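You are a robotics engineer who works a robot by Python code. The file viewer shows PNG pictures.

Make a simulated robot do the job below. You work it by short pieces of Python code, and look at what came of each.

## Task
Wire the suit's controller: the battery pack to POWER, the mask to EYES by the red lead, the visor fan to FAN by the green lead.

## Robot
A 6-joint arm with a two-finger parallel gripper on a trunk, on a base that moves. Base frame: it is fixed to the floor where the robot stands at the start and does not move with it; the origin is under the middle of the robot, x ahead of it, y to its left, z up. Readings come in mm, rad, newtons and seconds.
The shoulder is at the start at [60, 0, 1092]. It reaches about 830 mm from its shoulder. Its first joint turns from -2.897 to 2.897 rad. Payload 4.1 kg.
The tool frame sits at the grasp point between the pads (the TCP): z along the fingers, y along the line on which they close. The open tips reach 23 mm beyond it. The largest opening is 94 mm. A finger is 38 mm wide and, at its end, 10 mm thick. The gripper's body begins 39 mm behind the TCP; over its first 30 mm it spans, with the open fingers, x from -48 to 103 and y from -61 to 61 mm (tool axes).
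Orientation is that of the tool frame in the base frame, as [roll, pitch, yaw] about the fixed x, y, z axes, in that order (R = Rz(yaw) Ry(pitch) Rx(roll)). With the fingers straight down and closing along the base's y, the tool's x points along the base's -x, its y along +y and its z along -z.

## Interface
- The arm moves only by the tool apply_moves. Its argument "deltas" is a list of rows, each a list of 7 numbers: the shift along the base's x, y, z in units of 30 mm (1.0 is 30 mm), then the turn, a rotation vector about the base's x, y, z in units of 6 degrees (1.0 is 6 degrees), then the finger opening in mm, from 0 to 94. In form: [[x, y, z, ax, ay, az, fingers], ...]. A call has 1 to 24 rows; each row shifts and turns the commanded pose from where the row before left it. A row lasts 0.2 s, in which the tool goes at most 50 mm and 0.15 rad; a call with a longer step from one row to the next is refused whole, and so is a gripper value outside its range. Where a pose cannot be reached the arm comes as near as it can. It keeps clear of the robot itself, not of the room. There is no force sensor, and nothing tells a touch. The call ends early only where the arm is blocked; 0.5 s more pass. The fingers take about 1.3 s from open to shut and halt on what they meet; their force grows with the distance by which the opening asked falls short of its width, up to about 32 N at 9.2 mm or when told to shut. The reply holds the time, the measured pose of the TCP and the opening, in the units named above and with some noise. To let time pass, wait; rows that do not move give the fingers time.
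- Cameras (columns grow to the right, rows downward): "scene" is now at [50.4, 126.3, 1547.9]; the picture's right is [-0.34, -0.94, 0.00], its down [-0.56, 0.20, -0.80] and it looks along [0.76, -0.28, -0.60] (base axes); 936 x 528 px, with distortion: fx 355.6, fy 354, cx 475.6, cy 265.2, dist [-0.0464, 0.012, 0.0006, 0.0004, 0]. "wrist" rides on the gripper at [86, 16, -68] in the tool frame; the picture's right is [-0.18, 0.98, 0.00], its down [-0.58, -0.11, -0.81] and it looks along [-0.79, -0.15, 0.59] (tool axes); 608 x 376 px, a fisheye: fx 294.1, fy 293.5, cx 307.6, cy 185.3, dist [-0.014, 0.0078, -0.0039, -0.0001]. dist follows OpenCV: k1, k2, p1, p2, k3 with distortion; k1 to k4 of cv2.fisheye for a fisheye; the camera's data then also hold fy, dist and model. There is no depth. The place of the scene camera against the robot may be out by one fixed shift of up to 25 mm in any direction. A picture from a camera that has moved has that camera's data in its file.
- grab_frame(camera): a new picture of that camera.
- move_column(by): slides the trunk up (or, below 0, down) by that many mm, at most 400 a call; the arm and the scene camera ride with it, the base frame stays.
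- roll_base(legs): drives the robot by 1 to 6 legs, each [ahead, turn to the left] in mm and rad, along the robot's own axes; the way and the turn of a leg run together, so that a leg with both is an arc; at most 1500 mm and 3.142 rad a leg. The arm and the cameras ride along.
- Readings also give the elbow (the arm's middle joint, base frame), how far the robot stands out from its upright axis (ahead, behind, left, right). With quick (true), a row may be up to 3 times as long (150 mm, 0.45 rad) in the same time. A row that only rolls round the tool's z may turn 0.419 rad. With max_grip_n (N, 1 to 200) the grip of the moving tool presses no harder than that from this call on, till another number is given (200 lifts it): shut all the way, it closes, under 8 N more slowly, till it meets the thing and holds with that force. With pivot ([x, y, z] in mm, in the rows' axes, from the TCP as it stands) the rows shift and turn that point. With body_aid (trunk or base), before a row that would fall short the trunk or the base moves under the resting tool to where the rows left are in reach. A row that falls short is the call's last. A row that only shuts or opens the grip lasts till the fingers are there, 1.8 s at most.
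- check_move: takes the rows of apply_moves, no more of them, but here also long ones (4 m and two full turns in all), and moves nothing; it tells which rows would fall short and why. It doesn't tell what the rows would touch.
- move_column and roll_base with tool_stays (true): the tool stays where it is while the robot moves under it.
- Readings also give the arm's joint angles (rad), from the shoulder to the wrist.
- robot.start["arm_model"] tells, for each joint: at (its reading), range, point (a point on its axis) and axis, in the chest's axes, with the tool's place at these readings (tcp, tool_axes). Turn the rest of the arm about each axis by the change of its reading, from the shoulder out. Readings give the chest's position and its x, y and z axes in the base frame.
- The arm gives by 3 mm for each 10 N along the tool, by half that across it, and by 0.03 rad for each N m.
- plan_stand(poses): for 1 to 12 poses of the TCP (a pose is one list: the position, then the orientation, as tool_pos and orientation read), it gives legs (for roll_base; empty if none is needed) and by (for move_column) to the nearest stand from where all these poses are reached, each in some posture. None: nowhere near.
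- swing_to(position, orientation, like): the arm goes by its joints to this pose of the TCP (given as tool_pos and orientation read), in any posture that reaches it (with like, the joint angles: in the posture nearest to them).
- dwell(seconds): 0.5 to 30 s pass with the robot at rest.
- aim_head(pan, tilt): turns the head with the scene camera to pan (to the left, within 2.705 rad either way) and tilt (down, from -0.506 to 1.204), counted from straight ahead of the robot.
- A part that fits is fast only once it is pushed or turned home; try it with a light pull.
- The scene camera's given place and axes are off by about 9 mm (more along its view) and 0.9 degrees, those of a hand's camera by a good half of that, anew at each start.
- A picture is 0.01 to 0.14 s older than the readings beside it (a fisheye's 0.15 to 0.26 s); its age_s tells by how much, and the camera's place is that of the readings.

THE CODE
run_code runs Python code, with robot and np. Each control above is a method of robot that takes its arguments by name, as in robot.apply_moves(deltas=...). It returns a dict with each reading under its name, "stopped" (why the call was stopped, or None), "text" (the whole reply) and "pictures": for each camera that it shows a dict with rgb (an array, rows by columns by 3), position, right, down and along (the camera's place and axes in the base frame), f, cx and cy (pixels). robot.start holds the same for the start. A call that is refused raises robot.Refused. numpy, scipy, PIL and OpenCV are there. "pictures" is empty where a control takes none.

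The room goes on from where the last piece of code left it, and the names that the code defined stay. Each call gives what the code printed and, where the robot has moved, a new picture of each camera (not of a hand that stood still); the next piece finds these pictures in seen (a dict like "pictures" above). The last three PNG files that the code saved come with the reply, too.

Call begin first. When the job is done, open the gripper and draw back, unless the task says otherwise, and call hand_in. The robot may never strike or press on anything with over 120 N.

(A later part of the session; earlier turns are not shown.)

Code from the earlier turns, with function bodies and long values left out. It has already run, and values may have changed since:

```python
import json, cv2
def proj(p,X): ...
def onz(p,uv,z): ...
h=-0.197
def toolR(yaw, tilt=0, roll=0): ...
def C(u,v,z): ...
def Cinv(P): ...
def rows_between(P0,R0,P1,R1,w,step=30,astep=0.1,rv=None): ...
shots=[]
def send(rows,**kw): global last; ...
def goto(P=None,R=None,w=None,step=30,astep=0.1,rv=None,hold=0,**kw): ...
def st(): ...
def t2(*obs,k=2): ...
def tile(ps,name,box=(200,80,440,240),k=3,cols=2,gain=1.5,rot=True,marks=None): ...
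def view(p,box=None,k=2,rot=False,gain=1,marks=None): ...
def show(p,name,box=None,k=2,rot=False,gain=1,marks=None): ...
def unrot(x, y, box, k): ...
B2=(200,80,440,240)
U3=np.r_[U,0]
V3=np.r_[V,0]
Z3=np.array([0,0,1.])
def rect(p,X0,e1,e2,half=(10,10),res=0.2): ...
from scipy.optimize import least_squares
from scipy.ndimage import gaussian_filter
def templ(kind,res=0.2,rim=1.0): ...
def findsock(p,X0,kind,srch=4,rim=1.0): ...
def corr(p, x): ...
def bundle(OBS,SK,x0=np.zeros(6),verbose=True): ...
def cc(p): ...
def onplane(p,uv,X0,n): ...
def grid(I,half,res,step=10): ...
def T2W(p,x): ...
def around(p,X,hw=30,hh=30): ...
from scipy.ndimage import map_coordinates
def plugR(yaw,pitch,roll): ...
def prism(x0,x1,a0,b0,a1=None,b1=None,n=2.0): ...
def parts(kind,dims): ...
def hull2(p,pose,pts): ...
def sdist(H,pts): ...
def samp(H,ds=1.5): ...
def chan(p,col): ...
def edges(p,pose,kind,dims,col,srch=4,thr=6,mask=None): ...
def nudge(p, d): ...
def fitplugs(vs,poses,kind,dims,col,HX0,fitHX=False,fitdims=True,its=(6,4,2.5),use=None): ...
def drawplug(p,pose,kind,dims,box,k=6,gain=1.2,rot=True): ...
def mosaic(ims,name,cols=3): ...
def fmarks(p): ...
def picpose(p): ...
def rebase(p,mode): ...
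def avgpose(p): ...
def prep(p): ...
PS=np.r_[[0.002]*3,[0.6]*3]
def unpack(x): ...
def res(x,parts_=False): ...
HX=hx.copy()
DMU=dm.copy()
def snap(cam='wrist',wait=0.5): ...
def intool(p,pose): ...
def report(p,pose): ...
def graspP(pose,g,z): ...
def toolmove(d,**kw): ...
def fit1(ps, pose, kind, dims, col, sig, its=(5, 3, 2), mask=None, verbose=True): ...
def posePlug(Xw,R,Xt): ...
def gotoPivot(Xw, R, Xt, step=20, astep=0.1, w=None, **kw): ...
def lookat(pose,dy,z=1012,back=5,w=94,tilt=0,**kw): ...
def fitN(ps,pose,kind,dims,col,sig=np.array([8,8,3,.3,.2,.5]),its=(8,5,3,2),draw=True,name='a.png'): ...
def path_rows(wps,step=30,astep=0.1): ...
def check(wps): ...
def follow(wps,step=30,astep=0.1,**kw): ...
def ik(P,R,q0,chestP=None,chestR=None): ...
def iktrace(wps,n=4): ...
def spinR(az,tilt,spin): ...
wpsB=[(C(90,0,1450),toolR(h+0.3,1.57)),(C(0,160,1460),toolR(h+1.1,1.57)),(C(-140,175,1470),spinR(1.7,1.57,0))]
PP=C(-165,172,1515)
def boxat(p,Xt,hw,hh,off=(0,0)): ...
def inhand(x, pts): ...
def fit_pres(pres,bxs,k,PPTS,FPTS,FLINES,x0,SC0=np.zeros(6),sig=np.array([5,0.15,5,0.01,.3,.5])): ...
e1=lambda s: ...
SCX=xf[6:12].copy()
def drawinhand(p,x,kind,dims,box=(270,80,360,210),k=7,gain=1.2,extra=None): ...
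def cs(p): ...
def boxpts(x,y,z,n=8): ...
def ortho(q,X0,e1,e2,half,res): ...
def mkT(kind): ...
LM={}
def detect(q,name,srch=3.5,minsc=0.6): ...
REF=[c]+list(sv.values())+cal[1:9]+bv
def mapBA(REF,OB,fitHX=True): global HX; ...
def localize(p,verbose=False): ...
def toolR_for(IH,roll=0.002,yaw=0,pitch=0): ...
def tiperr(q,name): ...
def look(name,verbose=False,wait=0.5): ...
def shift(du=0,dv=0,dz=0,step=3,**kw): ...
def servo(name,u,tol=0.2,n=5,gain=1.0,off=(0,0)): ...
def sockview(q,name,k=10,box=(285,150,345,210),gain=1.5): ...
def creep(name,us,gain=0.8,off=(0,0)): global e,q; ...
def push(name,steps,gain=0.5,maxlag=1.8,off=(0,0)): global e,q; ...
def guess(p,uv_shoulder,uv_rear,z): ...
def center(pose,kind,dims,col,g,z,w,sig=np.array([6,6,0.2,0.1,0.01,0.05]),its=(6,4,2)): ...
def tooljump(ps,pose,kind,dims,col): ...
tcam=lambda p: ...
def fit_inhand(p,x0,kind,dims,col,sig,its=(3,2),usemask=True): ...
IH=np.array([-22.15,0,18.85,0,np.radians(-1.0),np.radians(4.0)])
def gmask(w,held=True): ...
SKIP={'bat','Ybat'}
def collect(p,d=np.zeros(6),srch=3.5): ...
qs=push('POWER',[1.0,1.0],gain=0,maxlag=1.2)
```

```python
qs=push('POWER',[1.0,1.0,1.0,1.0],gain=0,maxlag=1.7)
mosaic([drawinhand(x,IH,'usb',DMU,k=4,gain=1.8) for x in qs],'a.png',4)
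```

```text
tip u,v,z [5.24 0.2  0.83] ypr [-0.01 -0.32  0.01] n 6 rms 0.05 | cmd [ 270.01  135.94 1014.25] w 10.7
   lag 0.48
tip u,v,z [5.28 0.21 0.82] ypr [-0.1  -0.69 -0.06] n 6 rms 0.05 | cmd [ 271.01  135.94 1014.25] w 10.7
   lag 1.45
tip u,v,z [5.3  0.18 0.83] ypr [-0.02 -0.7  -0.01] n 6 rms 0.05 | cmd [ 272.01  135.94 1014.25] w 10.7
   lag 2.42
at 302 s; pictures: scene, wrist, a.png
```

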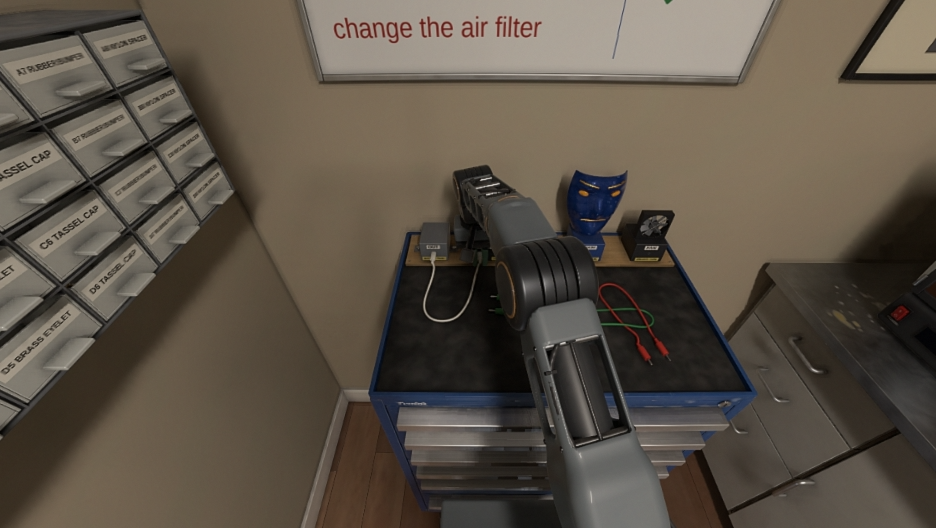

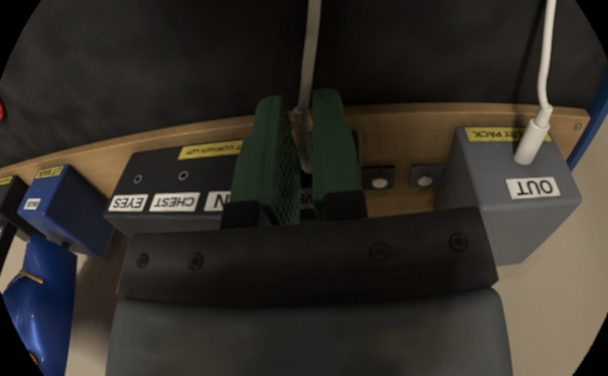

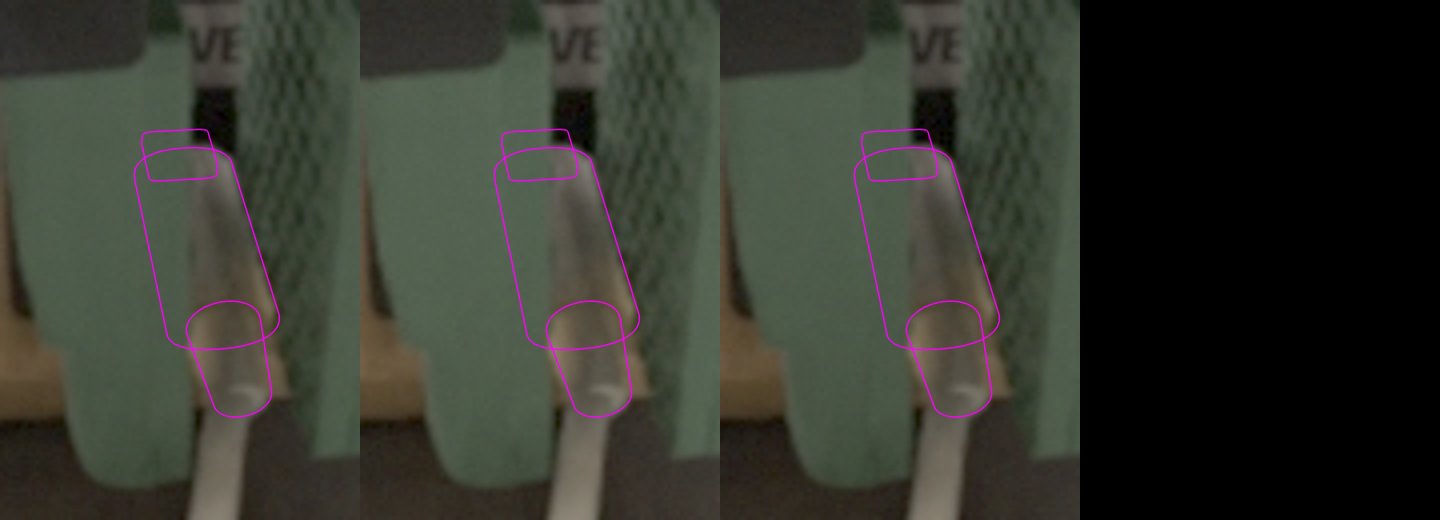

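```python
shift(-6.2,step=1.5);q,e=look('POWER')
shift(-2.0,step=1.0);q,e=look('POWER')
shift(1.7);goto(w=30,hold=3)
shift(-6,0,30,step=8);SKIP|={'POWER'}
goto(C(235,150,1045),toolR(h-0.7,0.05),94,step=15);pb=snap();qb=localize(pb,True)
goto(C(225,185,1045),toolR(h,0.1),94,step=15);pc=snap();qc=localize(pc,True)
def seatcheck(qs,name,kind,dims,col,k=5):
    seat=np.r_[LM[name][0],h,0,0]
    x=fit1(qs,seat,kind,dims,col,np.array([3,0.3,0.3,.03,.03,.03]),its=(3,2));print(name,'gap',round((LM[name][0]-x[:3])@U3,2))
    ims=[]
    for q_ in qs:
        uv=proj(q_,seat[:3]).astype(int);ims.append(drawplug(q_,seat,kind,dims,(uv[0]-55,uv[1]-65,uv[0]+55,uv[1]+35),k,1.5))
    return ims
mosaic(seatcheck([qb,qc],'POWER','usb',DMU,'white')+seatcheck([qc],'bat','usb',DMU,'white'),'a.png',3)
```

```text
tip u,v,z [5.31 0.22 0.84] ypr [-0.04 -0.03  0.04] n 6 rms 0.05 | cmd [ 265.81  135.94 1014.25] w 10.7
tip u,v,z [5.18 0.17 0.87] ypr [0.04 0.3  0.1 ] n 6 rms 0.04 | cmd [ 263.81  135.94 1014.25] w 10.7
['LPOWER', 'FAN', 'LFAN', 'CHEST', 'EYES', 'Lbat', 'Yctl'] nudge [-0.06 -0.04  0.02] [0.75 0.2  1.19] sd [0.12 0.12 0.15] rms 0.13
['LPOWER', 'Lmask', 'Ymask'] nudge [ 0.02 -0.02  0.  ] [ 0.15  0.14 -0.09] sd [0.46 0.22 0.32] rms 0.05
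plug [290.96 136.53 995.27] ypr [-0.7  -0.19 -1.73] cost 3.0 n 104
POWER gap -0.38
plug [290.85 245.58 995.54] ypr [-0.48 -0.84  0.65] cost 3.9 n 31
bat gap -0.23
at 313 s; pictures: scene, wrist, a.png
```

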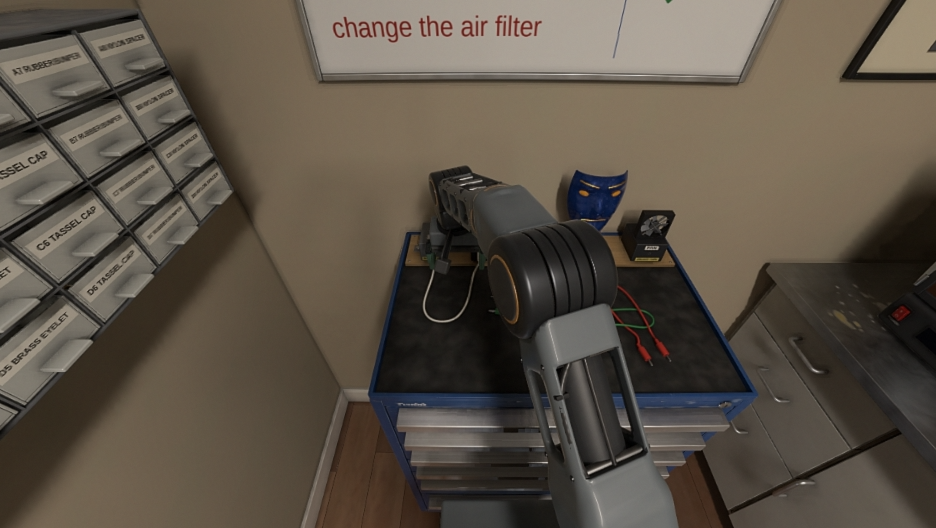

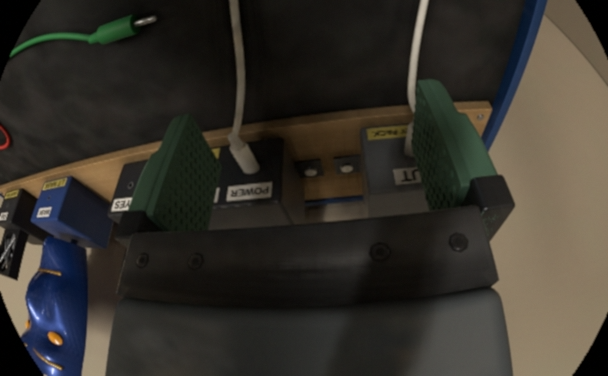

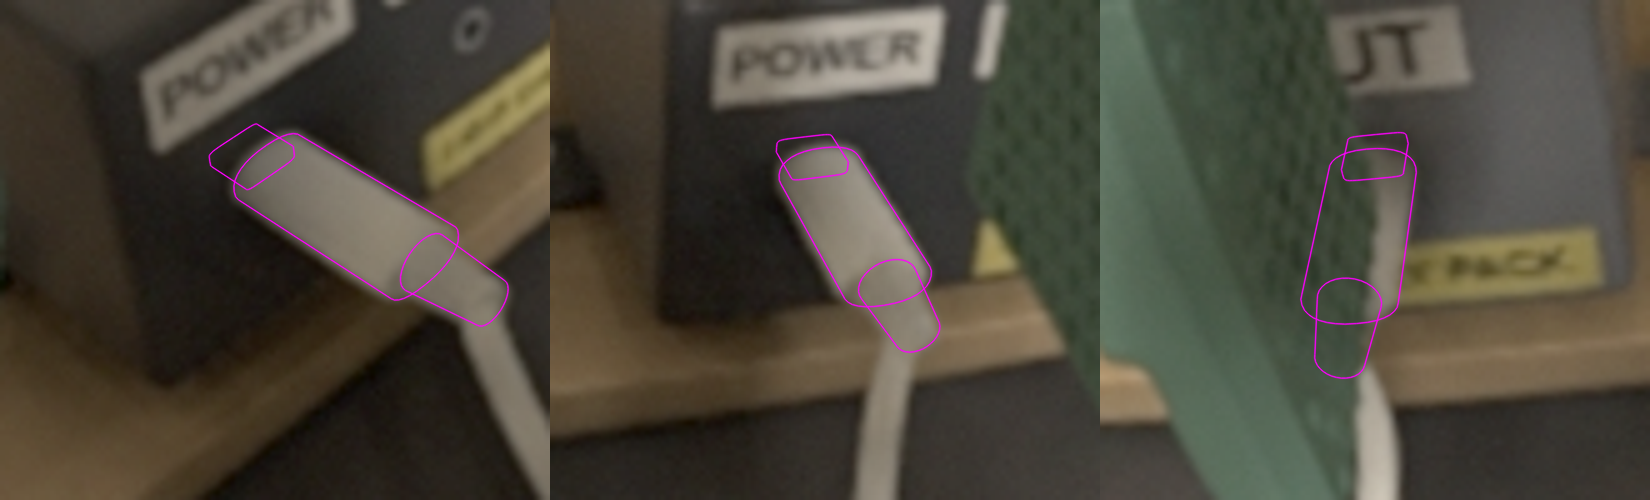

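```python
mv=[]
for u,v,z,ya,ti in [(190,-40,1050,-0.3,0.2),(205,-120,1035,0,0.25),(200,-190,1040,0.0,0.2),(205,-265,1035,0,0.25),(200,-235,1040,-0.45,0.15),(205,-290,1040,0.45,0.15),(200,-160,1040,0.5,0.2)]:
    P=C(u,v,z);R=toolR(h+ya,ti)
    ck=check([(P,R)])
    if 'every row' not in ck: print(ck);continue
    if not goto(P,R,step=20): break
    mv.append(snap())
goto(C(110,-170,1040),toolR(h,-0.15),step=20);x1=snap()
goto(C(130,-170,1030),toolR(h-1.2,-0.1),step=20,astep=0.14);x2=snap();st()
tile(mv,'a.png',box=(100,60,520,260),k=1,cols=3,gain=1.4)
tile([x1,x2],'b.png',box=(170,0,450,210),k=3,cols=2,gain=1.4)
```

```text
t 333.4 cab [ 128.94 -168.32 1028.6 ] err [-0.71  1.86 -1.4 ] [0.09 0.17 0.32] w 93.7 q [0.387, 0.501, 0.0, 1.616, 0.079, 1.1, 0.773]
at 333 s; pictures: scene, wrist, a.png, b.png
```

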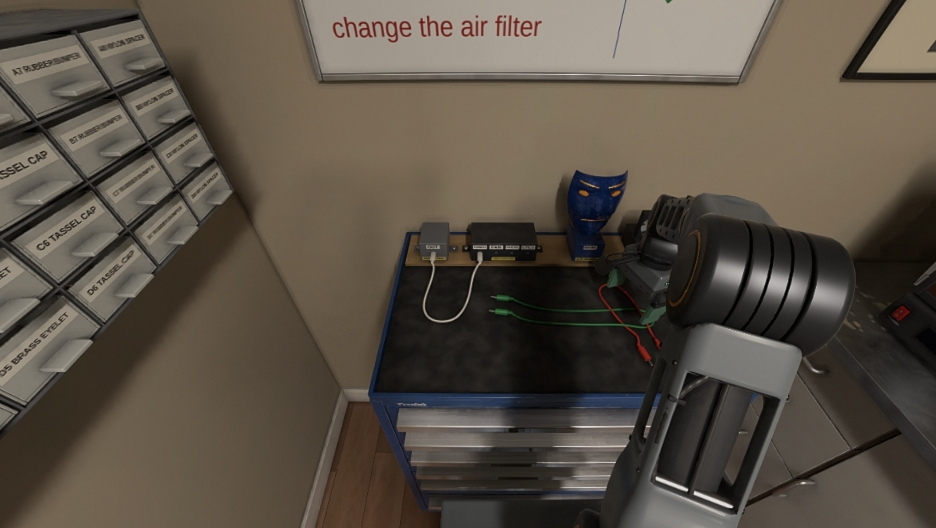

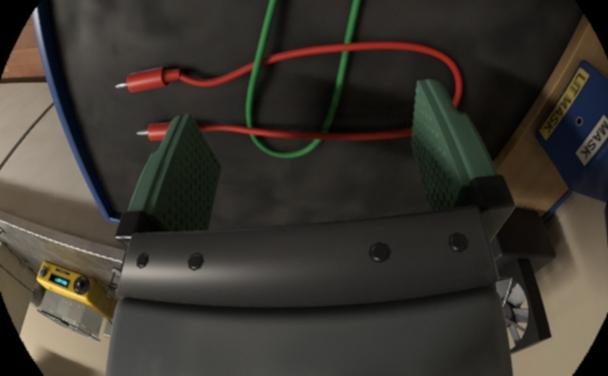

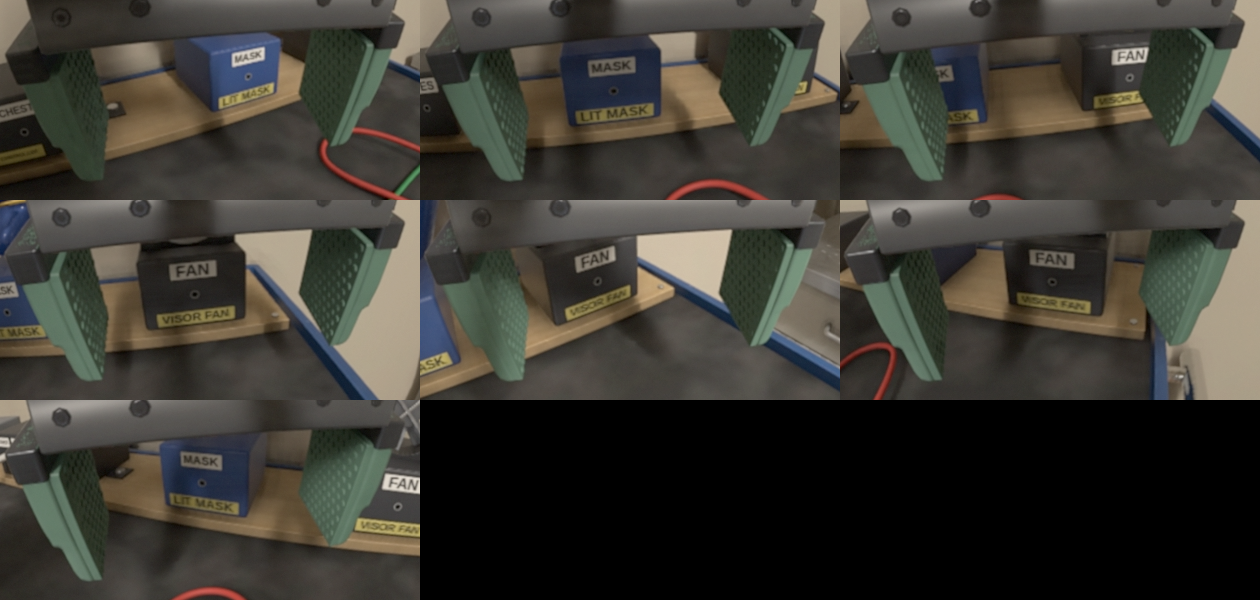

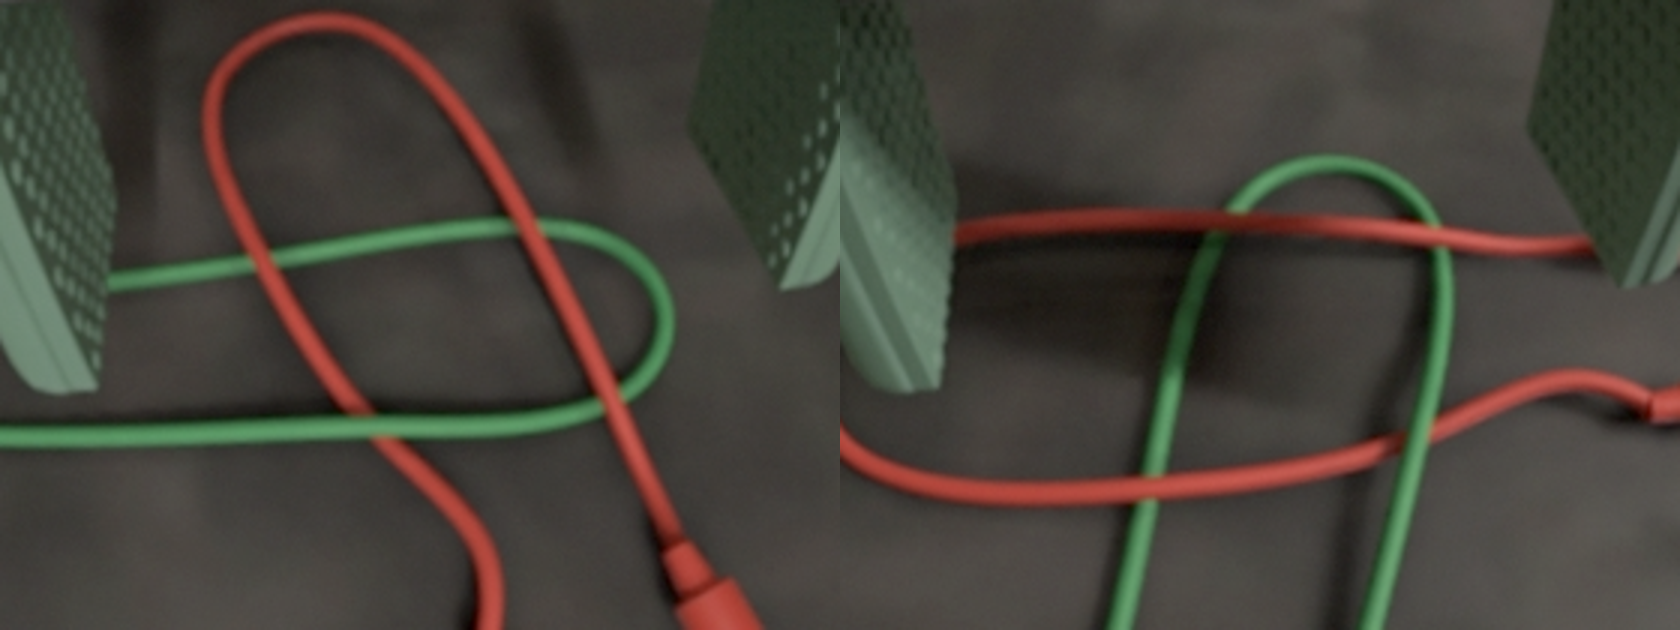

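```python
LM['Lfan'][0]=LM['fan'][0]+Z3*18
SK0=set(SKIP);SKIP=set();OB=[collect(p) for p in REF];SKIP=SK0
REF2=REF+mv;OB2=OB+[collect(p) for p in mv];print([len(o) for o in OB2])
HX0=HX.copy();dvR,nm=mapBA(REF2,OB2)
for k in nm: print(k,Cinv(LM[k][0]),sum(k in o for o in OB2))
QR=[nudge(cc(p),d) for p,d in zip(REF2,dvR)]
def edgeobs(q,P,Nn,kind,srch=2.5,thr=4):
    # P: 3D points on an edge, Nn: 3D outward (bright -> dark) directions; gives pixel points, normals, index
    uv=proj(q,P).reshape(-1,2);T3=np.cross(Nn,U3);t=proj(q,P+T3*0.5).reshape(-1,2)-uv;t/=np.linalg.norm(t,axis=1)[:,None]
    n=np.c_[t[:,1],-t[:,0]];n*=np.sign(((proj(q,P+Nn*.5).reshape(-1,2)-uv)*n).sum(1))[:,None]
    m=cv2.dilate(gmask(q['w']),np.ones((5,5),np.uint8));d=P-q['position'];D=np.linalg.norm(d,axis=1)
    ok=(uv[:,0]>4)&(uv[:,0]<603)&(uv[:,1]>4)&(uv[:,1]<371)&(D<330)&(d@U3/D>0.3)
    ok[ok]=m[np.round(uv[ok,1]).astype(int),np.round(uv[ok,0]).astype(int)]==0
    I=q['rgb'].astype(np.float32);G=I[...,:2].mean(2) if kind!='board' else I[...,0]
    s=np.arange(-srch,srch+.01,.25);Q=uv[:,None]+n[:,None]*s[None,:,None]
    v=sum(map_coordinates(G,[Q[...,1]+k*t[:,None,1],Q[...,0]+k*t[:,None,0]],order=1,mode='nearest') for k in(-1,0,1))/3
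    g=-gaussian_filter(np.gradient(v,.25,axis=1),(0,1.5));j=g.argmax(1);mx=g.max(1);ok&=(mx>thr)&(j>1)&(j<len(s)-2)
    wgt=np.clip(g-0.6*mx[:,None],0,None)*(abs(s[None]-s[j][:,None])<1.6);tt=(wgt*s).sum(1)/(wgt.sum(1)+1e-9)
    return (uv+n*tt[:,None])[ok],n[ok],np.where(ok)[0]
LD={'wl':[16,6],'yl':[28.3,5.3]};BD=np.array([281.,960,0,0])
def edgemodel(LD,BD):
    out=[]
    for k,(X,kind) in LM.items():
        if kind not in LD or k in SKIP: continue
        a,b=LD[kind];xs=np.arange(-a+2.5,a-2,3.0) if 0 else np.linspace(-1,1,9 if kind=='wl' else 16)*(a-2.5);ys=np.array([-3,0,3.])
        P=[X+V3*x+Z3*b*s for s in(1,-1) for x in xs]+[X+V3*a*s+Z3*y for s in(1,-1) for y in ys]
        N=[Z3*s for s in(1,-1) for x in xs]+[V3*s for s in(1,-1) for y in ys]
        out.append((np.array(P),np.array(N),kind))
    vs_=np.arange(-325,306,7.)
    out.append((np.array([C(BD[0]+BD[2]*v/300,v,BD[1]+BD[3]*v/300) for v in vs_]),np.tile(-Z3,(len(vs_),1)),'board'))
    return out
print(Cinv(onz(QR[2],unrot(1037-720,254,B2,3),959.5)))
BD[0]=Cinv(onz(QR[2],unrot(1037-720,254,B2,3),959.5))[0];BD[1]=959.5
for sr in (4,2.5):
    EM=edgemodel(LD,BD);EO=[[edgeobs(q,*m,srch=sr if m[2]=='board' else 2.5) for m in EM] for q in QR]
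    def res(x):
        EM=edgemodel({'wl':x[0:2],'yl':x[2:4]},x[4:8])
        return np.concatenate([((proj(q,m[0][i]).reshape(-1,2)-uv)*n).sum(1)/0.3 for q,eo in zip(QR,EO) for m,(uv,n,i) in zip(EM,eo) if len(i)])
    so=least_squares(res,np.r_[LD['wl'],LD['yl'],BD],loss='cauchy');LD={'wl':so.x[0:2],'yl':so.x[2:4]};BD=so.x[4:8]
    print(so.x,len(so.fun),np.median(abs(so.fun))*0.3)
```

```text
[3, 3, 8, 9, 7, 4, 5, 4, 9, 12, 8, 6, 10, 9, 7, 7, 6, 12, 12, 9, 7, 9, 3, 5, 7, 5, 5]
hx [-0.27  0.01  0.47] [ 1.    4.43 -1.17] plane [290.15   0.41 995.26   0.52] rms px 0.0879663421682568 N 191
POWER [290.39 136.2  995.55] 10
LPOWER [ 290.2   136.19 1013.56] 5
FAN [290.42  98.13 995.43] 17
LFAN [ 290.21   98.15 1013.48] 12
CHEST [290.47  61.13 995.31] 15
LCHEST [ 290.22   61.19 1013.39] 10
EYES [290.38  24.08 995.25] 11
LEYES [ 290.21   24.13 1013.34] 11
bat [290.54 245.1  995.71] 8
Lbat [ 290.51  245.24 1013.65] 6
Ybat [290.4  245.25 977.78] 5
mask [ 289.93 -120.    995.03] 8
Lmask [ 289.98 -120.01 1013.04] 11
Ymask [ 289.88 -120.01  976.87] 12
fan [ 289.84 -265.43  994.84] 6
Lfan [ 289.68 -265.49 1012.88] 6
Yfan [ 289.88 -265.6   976.61] 7
Yctl [290.01  80.13 977.63] 18
scL [290.91 306.11 969.67] 8
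scR [ 289.66 -326.35  969.19] 5
[ 281.83 -117.21  959.5 ]
[ 15.88   5.86  28.36   5.28 282.7  959.68   0.08   0.86] 4119 0.11342240443918816
[ 15.88   5.86  28.36   5.28 282.7  959.68   0.09   0.86] 4107 0.11342050567787922
at 333 s; pictures: none, as the robot has not moved
```

```python
def localize(p,verbose=False):
    d=np.zeros(6);q0=cc(p);EM=edgemodel(LD,BD)
    for sr,se in ((4,3.5),(2,2)):
        o=collect(p,d,sr);X=np.array([LM[k][0] for k in o]).reshape(-1,3);uv=np.array(list(o.values())).reshape(-1,2)
        def f(d,E=None):
            q=nudge(q0,d);r=[(proj(q,X).reshape(-1,2)-uv).ravel()/0.15] if len(X) else []
            if E is not None: r.append(((proj(q,E[0]).reshape(-1,2)-E[1])*E[2]).sum(1)/0.4)
            return np.concatenate(r+[d/(PS*[1,1,1,1.3,1.3,1.3])])
        d=least_squares(f,d,x_scale=PS,loss='soft_l1').x
        eo=[edgeobs(nudge(q0,d),*m,srch=se) for m in EM]
        E=(np.concatenate([m[0][i] for m,(u_,n,i) in zip(EM,eo)]),np.concatenate([x[0] for x in eo]),np.concatenate([x[1] for x in eo]))
        so=least_squares(f,d,x_scale=PS,loss='cauchy',args=(E if len(E[0]) else None,));d=so.x
    q=nudge(q0,d);q['lm']=list(o);q['d']=d;q['E']=E
    q['sd']=np.sqrt(np.diag(np.linalg.inv(so.jac.T@so.jac)))[3:];q['rms']=np.median(abs(so.fun))
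    if verbose: print(list(o),'edges',len(E[0]),'nudge',np.degrees(d[:3]),d[3:],'sd',q['sd'],'med',round(q['rms'],2))
    return q
for p,d in list(zip(REF2,dvR))[-7:-3]:
    q_=localize(p,True);print('   BA',d[3:])
DMJ=np.array([5.95,5.95,26.0])
r2=guess(shots[22],(262,73),(240,45),965);print(Cinv(r2[:3]),np.degrees(r2[3]-h))
if r2[3]-h>0: r2[3]-=2*np.pi
va=lookat(r2,1.5);vb=lookat(r2,0.75);vc=lookat(r2,0.0,back=15);st()
r2,dvs=fitN([va,vb,vc],r2,'jack',DMJ,'red')
```

```text
['FAN', 'LFAN', 'CHEST', 'mask', 'Lmask', 'Ymask', 'Yctl'] edges 205 nudge [0.03 0.04 0.05] [ 0.97 -0.58  0.24] sd [0.14 0.22 0.16] med 0.21
   BA [ 1.07 -0.42  0.1 ]
['FAN', 'LFAN', 'CHEST', 'LCHEST', 'EYES', 'mask', 'Lmask', 'Ymask', 'Yctl'] edges 230 nudge [-0.    0.15 -0.04] [-0.55  0.59  0.26] sd [0.17 0.13 0.22] med 0.23
   BA [-0.39  0.45 -0.03]
['EYES', 'LEYES', 'fan'] edges 154 nudge [-0.02  0.04  0.02] [-0.09  0.29 -0.69] sd [0.18 0.2  0.2 ] med 0.23
   BA [ 0.03  0.21 -0.67]
['mask', 'fan', 'Lfan', 'Yfan', 'scR'] edges 153 nudge [-0.01 -0.02 -0.11] [ 0.6  -0.16 -1.1 ] sd [0.21 0.2  0.16] med 0.27
   BA [ 0.49 -0.17 -0.96]
[  31.37 -216.67  965.  ] -161.70011398376275
t 339.4 cab [  57.93 -208.49 1011.  ] err [-0.15 -0.59 -1.  ] [ 0.2   0.02 -0.08] w 93.7 q [0.51, 0.356, 0.0, 1.895, 0.003, 0.892, 2.314]
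plug [  28.21 -218.67  962.83] ypr [-166.09   -1.69  -16.21] cost 37.2 n 247
at 339 s; pictures: scene, wrist, a.png
```

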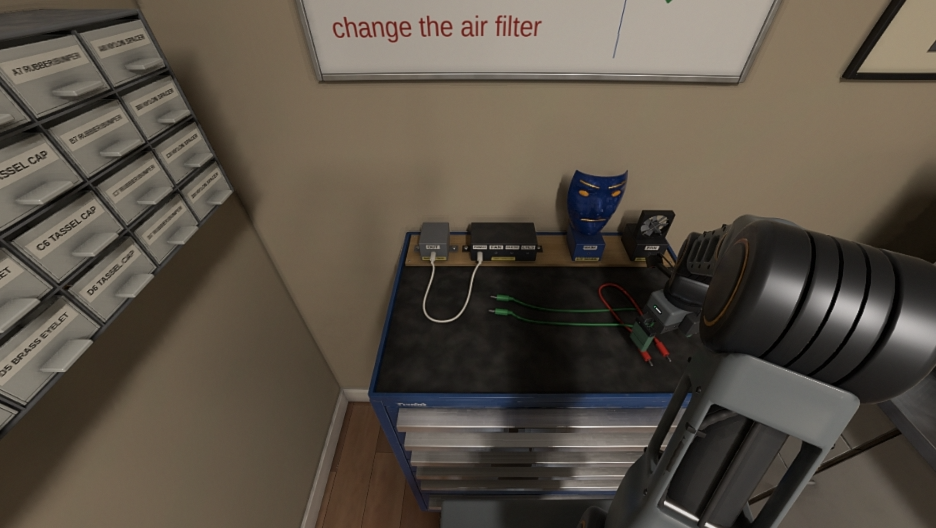

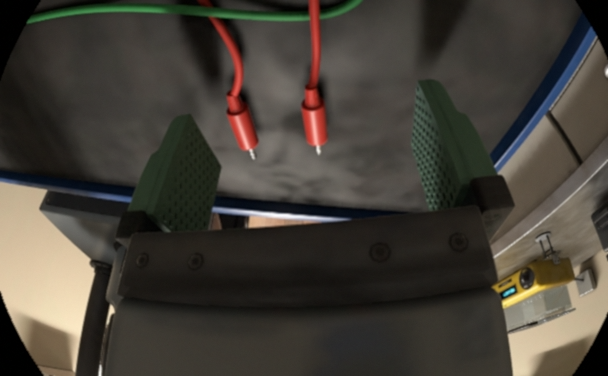

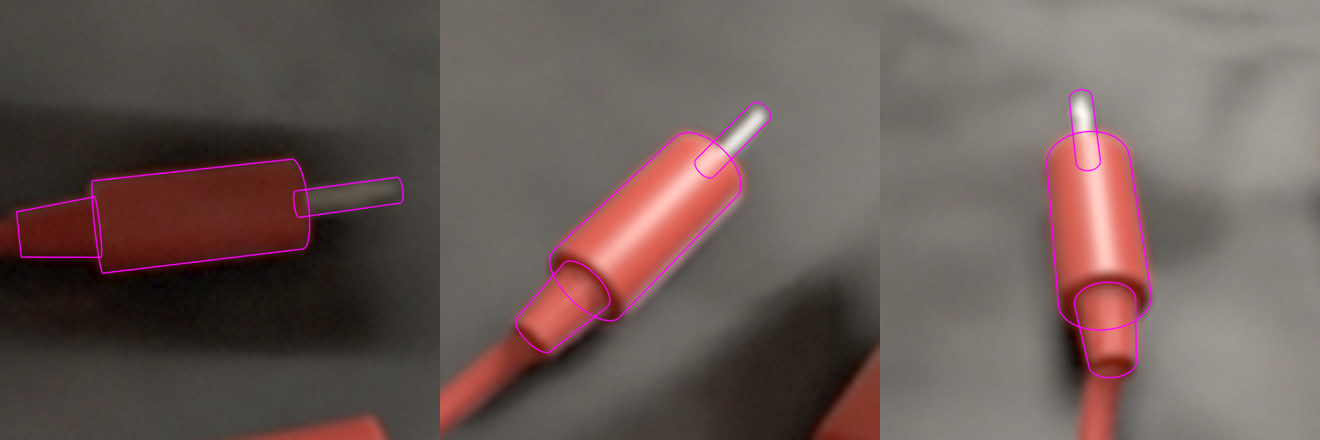

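```python
SJ=np.array([6,6,0.1,0.1,0.005,0.001])
r2[2]=965.2;r2[4]=0;r2[5]=0;r2[:3]+=plugR(*r2[3:])[:,0]*-2.2
goto(graspP(r2,8,1003),toolR(r2[3]),28,step=10);goto(hold=2)
x,p=center(r2,'jack',DMJ,'red',8,990,24,SJ)
x,p=center(x,'jack',DMJ,'red',8,986,24,SJ)
ps=[snap()]
for i in range(4): shift(0,0,-1);ps.append(snap())
x[4]=0
tooljump(ps,x,'jack',DMJ,'red')
tile([ps[0],ps[-1]],'a.png',box=(260,70,370,210),k=6,gain=1.3)
```

```text
plug [  30.37 -217.18  965.17] ypr [-165.69   -0.02   -0.  ] cost 7.6 n 74
shoulder in tool [-27.38   0.14  37.35] yaw,pitch,roll in hand [ 0.46 -0.    0.22]
plug [  30.06 -217.13  965.13] ypr [-165.59   -0.04   -0.  ] cost 8.5 n 76
shoulder in tool [-27.48  -0.3   23.91] yaw,pitch,roll in hand [ 0.09 -0.04  0.18]
cmd z 986.0 read z 985.6 px [310.7 151.9] in tool [-28.83  -0.38  22.71]
cmd z 985.0 read z 985.5 px [310.73 153.64] in tool [-28.66  -0.33  21.41]
cmd z 984.0 read z 983.3 px [310.79 155.48] in tool [-28.82  -0.33  20.4 ]
cmd z 983.0 read z 982.8 px [310.8 156.5] in tool [-28.98  -0.39  19.9 ]
cmd z 982.0 read z 982.5 px [310.71 156.55] in tool [-29.02  -0.45  19.9 ]
at 348 s; pictures: scene, wrist, a.png
```

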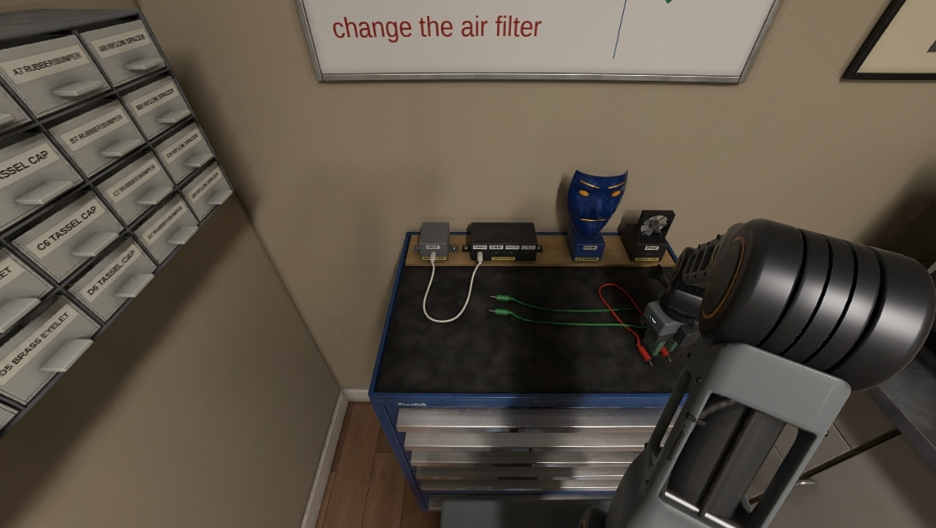

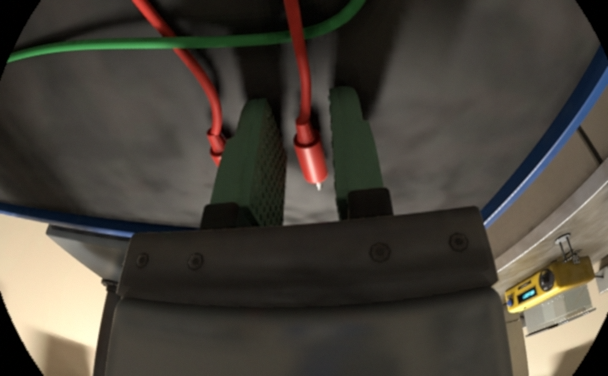

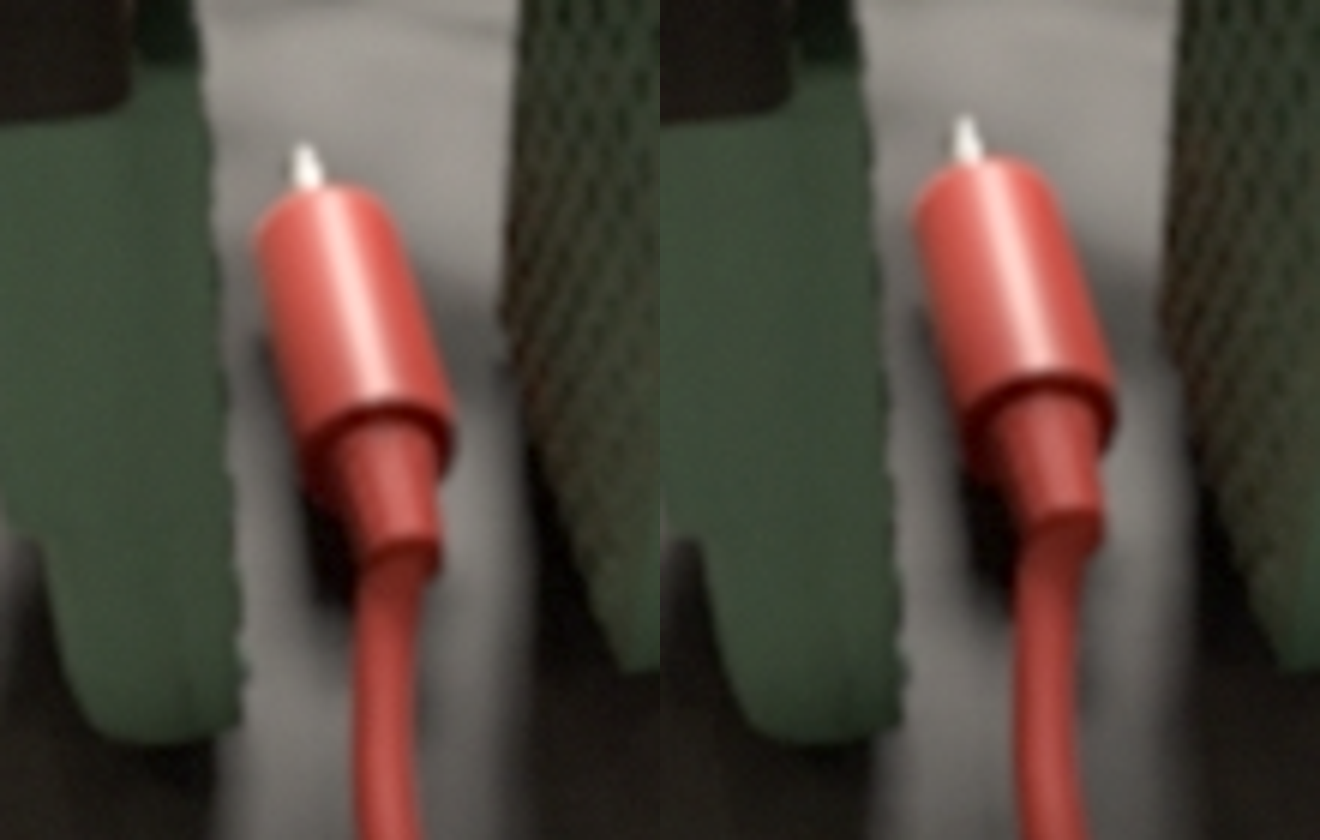

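```python
shift(0,0,1.3);pa=snap()
goto(w=0,hold=5,max_grip_n=15);pb=snap();st()
goto(hold=3,max_grip_n=200);shift(0,0,25,step=5);hold_ref=snap();st()
xa=fit_inhand(pa,np.array([-26,0,17.2,0,0,0]),'jack',DMJ,'red',np.array([3,2,.3,.05,.01,.001]),usemask=False)
mosaic([drawinhand(p,xa,'jack',DMJ,k=6,gain=1.3) for p in (pa,pb,hold_ref)],'b.png',3)
last=robot.aim_head(pan=-0.3,tilt=0.7)
wpsA=[(C(90,-205,1120),toolR(h-2.3)),(C(120,-195,1220),toolR(h-1.2,0.1)),(C(130,-185,1320),toolR(h-0.4,0.75)),(C(130,-180,1385),toolR(h-0.1,1.2))]
print(check(wpsA));ps=[]
for wp in wpsA:
    if not follow([wp],step=15,astep=0.1): break
    ps.append(snap('scene'))
st();tile(ps,'a.png',box=(380,170,680,420),k=2,cols=2,rot=False,gain=1.3)
```

```text
t 352.2 cab [  54.85 -210.94  982.1 ] err [-0.66  0.91 -1.2 ] [ 0.26  0.07 -0.13] w 10.9 q [0.518, 0.407, 0.0, 1.92, 0.003, 0.817, 2.374]
t 355.0 cab [  56.18 -210.47 1007.2 ] err [ 0.74  1.11 -1.1 ] [ 0.26  0.07 -0.13] w 10.9 q [0.518, 0.36, 0.0, 1.904, 0.003, 0.881, 2.374]
in hand [-27.87  -0.23  19.05] [ 0.   -0.23 -0.  ] n 72 cost 17.5
every row is in reach
t 367.8 cab [ 131.23 -179.79 1385.4 ] err [ 1.25 -0.04  0.4 ] [-0.06 -0.22  0.11] w 10.9 q [0.524, -0.152, 0.0, 1.707, 0.796, 0.564, -0.873]
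at 368 s; pictures: scene, wrist, b.png, a.png
```

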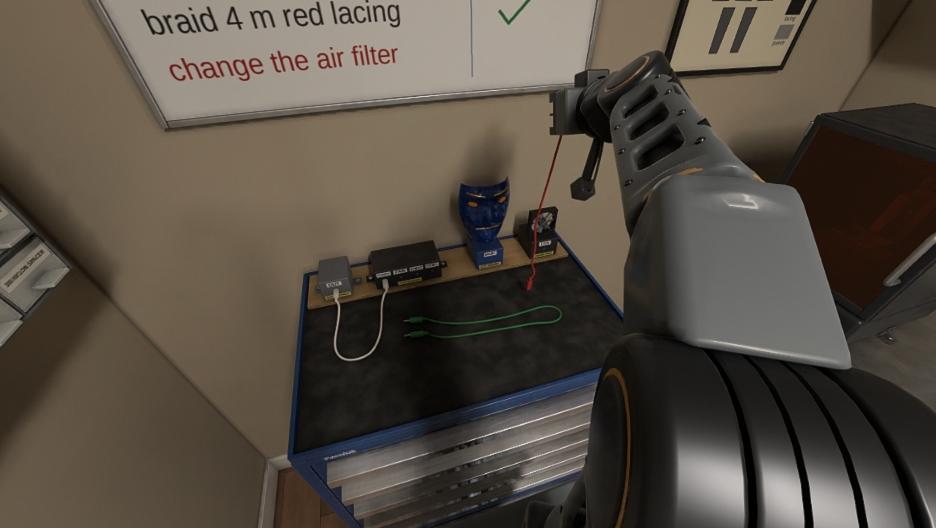

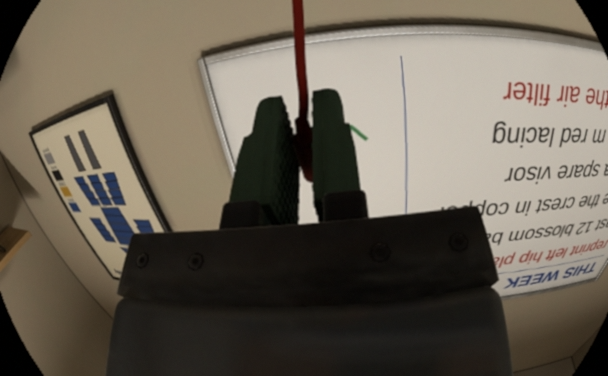

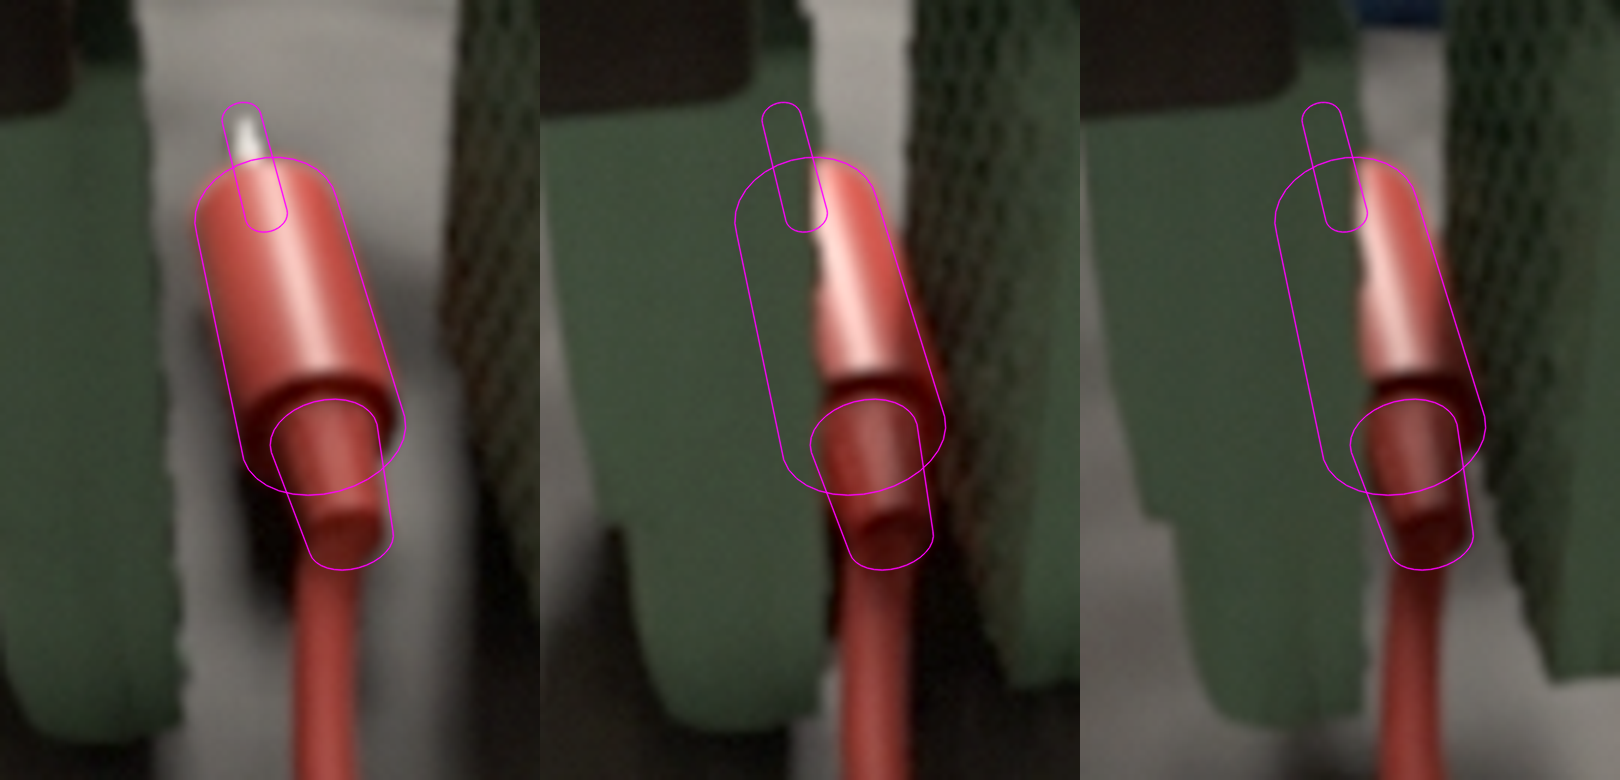

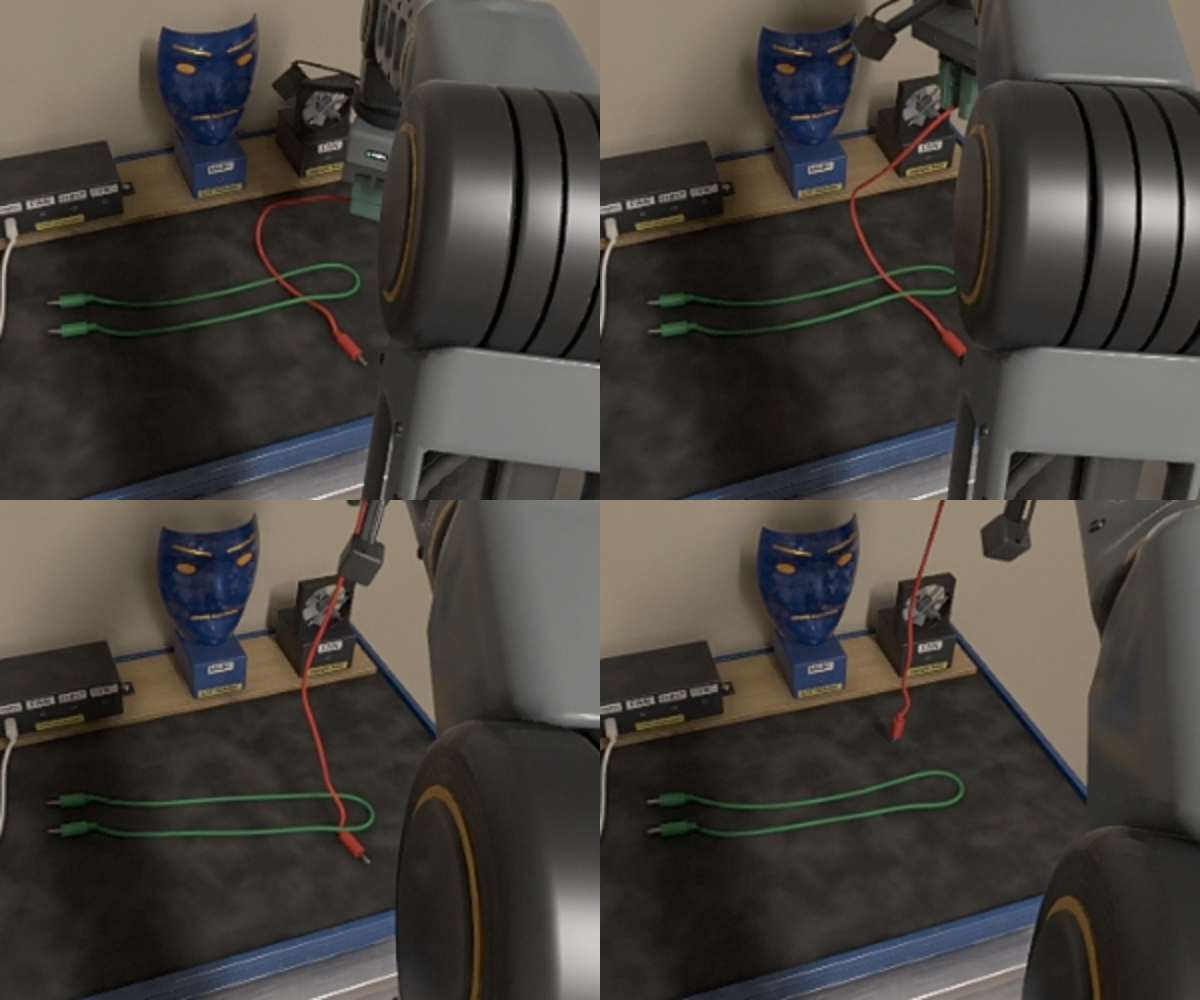

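```python
last=robot.dwell(seconds=2)
wps=[(C(100,-150,1460),toolR(h-0.1,1.45))]+wpsB+[(PP,spinR(1.65,1.57,0.45))];print(check(wps))
follow(wps,step=15,astep=0.07);last=robot.aim_head(pan=0.15,tilt=0.3)
pres=[]
for sp in (0.45,-0.1,-0.6,-1.1):
    if not follow([(PP,spinR(1.65,1.57,sp))],step=15,astep=0.1): break
    pres.append(snap('scene',1.0))
st()
bxs=[]
for p in pres:
    uv=proj(corr(p,SCX),T2W(p,(-30,0,17))).astype(int);bxs.append((uv[0]-30,uv[1]-32,uv[0]+30,uv[1]+38))
print(bxs);tile(pres,'a.png',box=bxs,k=10,rot=False,gain=1.2)
```

```text
every row is in reach
t 393.8 cab [-164.9   173.28 1513.5 ] err [ 0.34  1.23 -1.5 ] [-0.05  0.13  0.22] w 10.9 q [0.012, -0.581, 0.0, 1.827, 1.599, 1.662, -2.346]
[(np.int64(441), np.int64(235), np.int64(501), np.int64(305)), (np.int64(438), np.int64(240), np.int64(498), np.int64(310)), (np.int64(430), np.int64(264), np.int64(490), np.int64(334)), (np.int64(426), np.int64(298), np.int64(486), np.int64(368))]
at 394 s; pictures: scene, wrist, a.png
```

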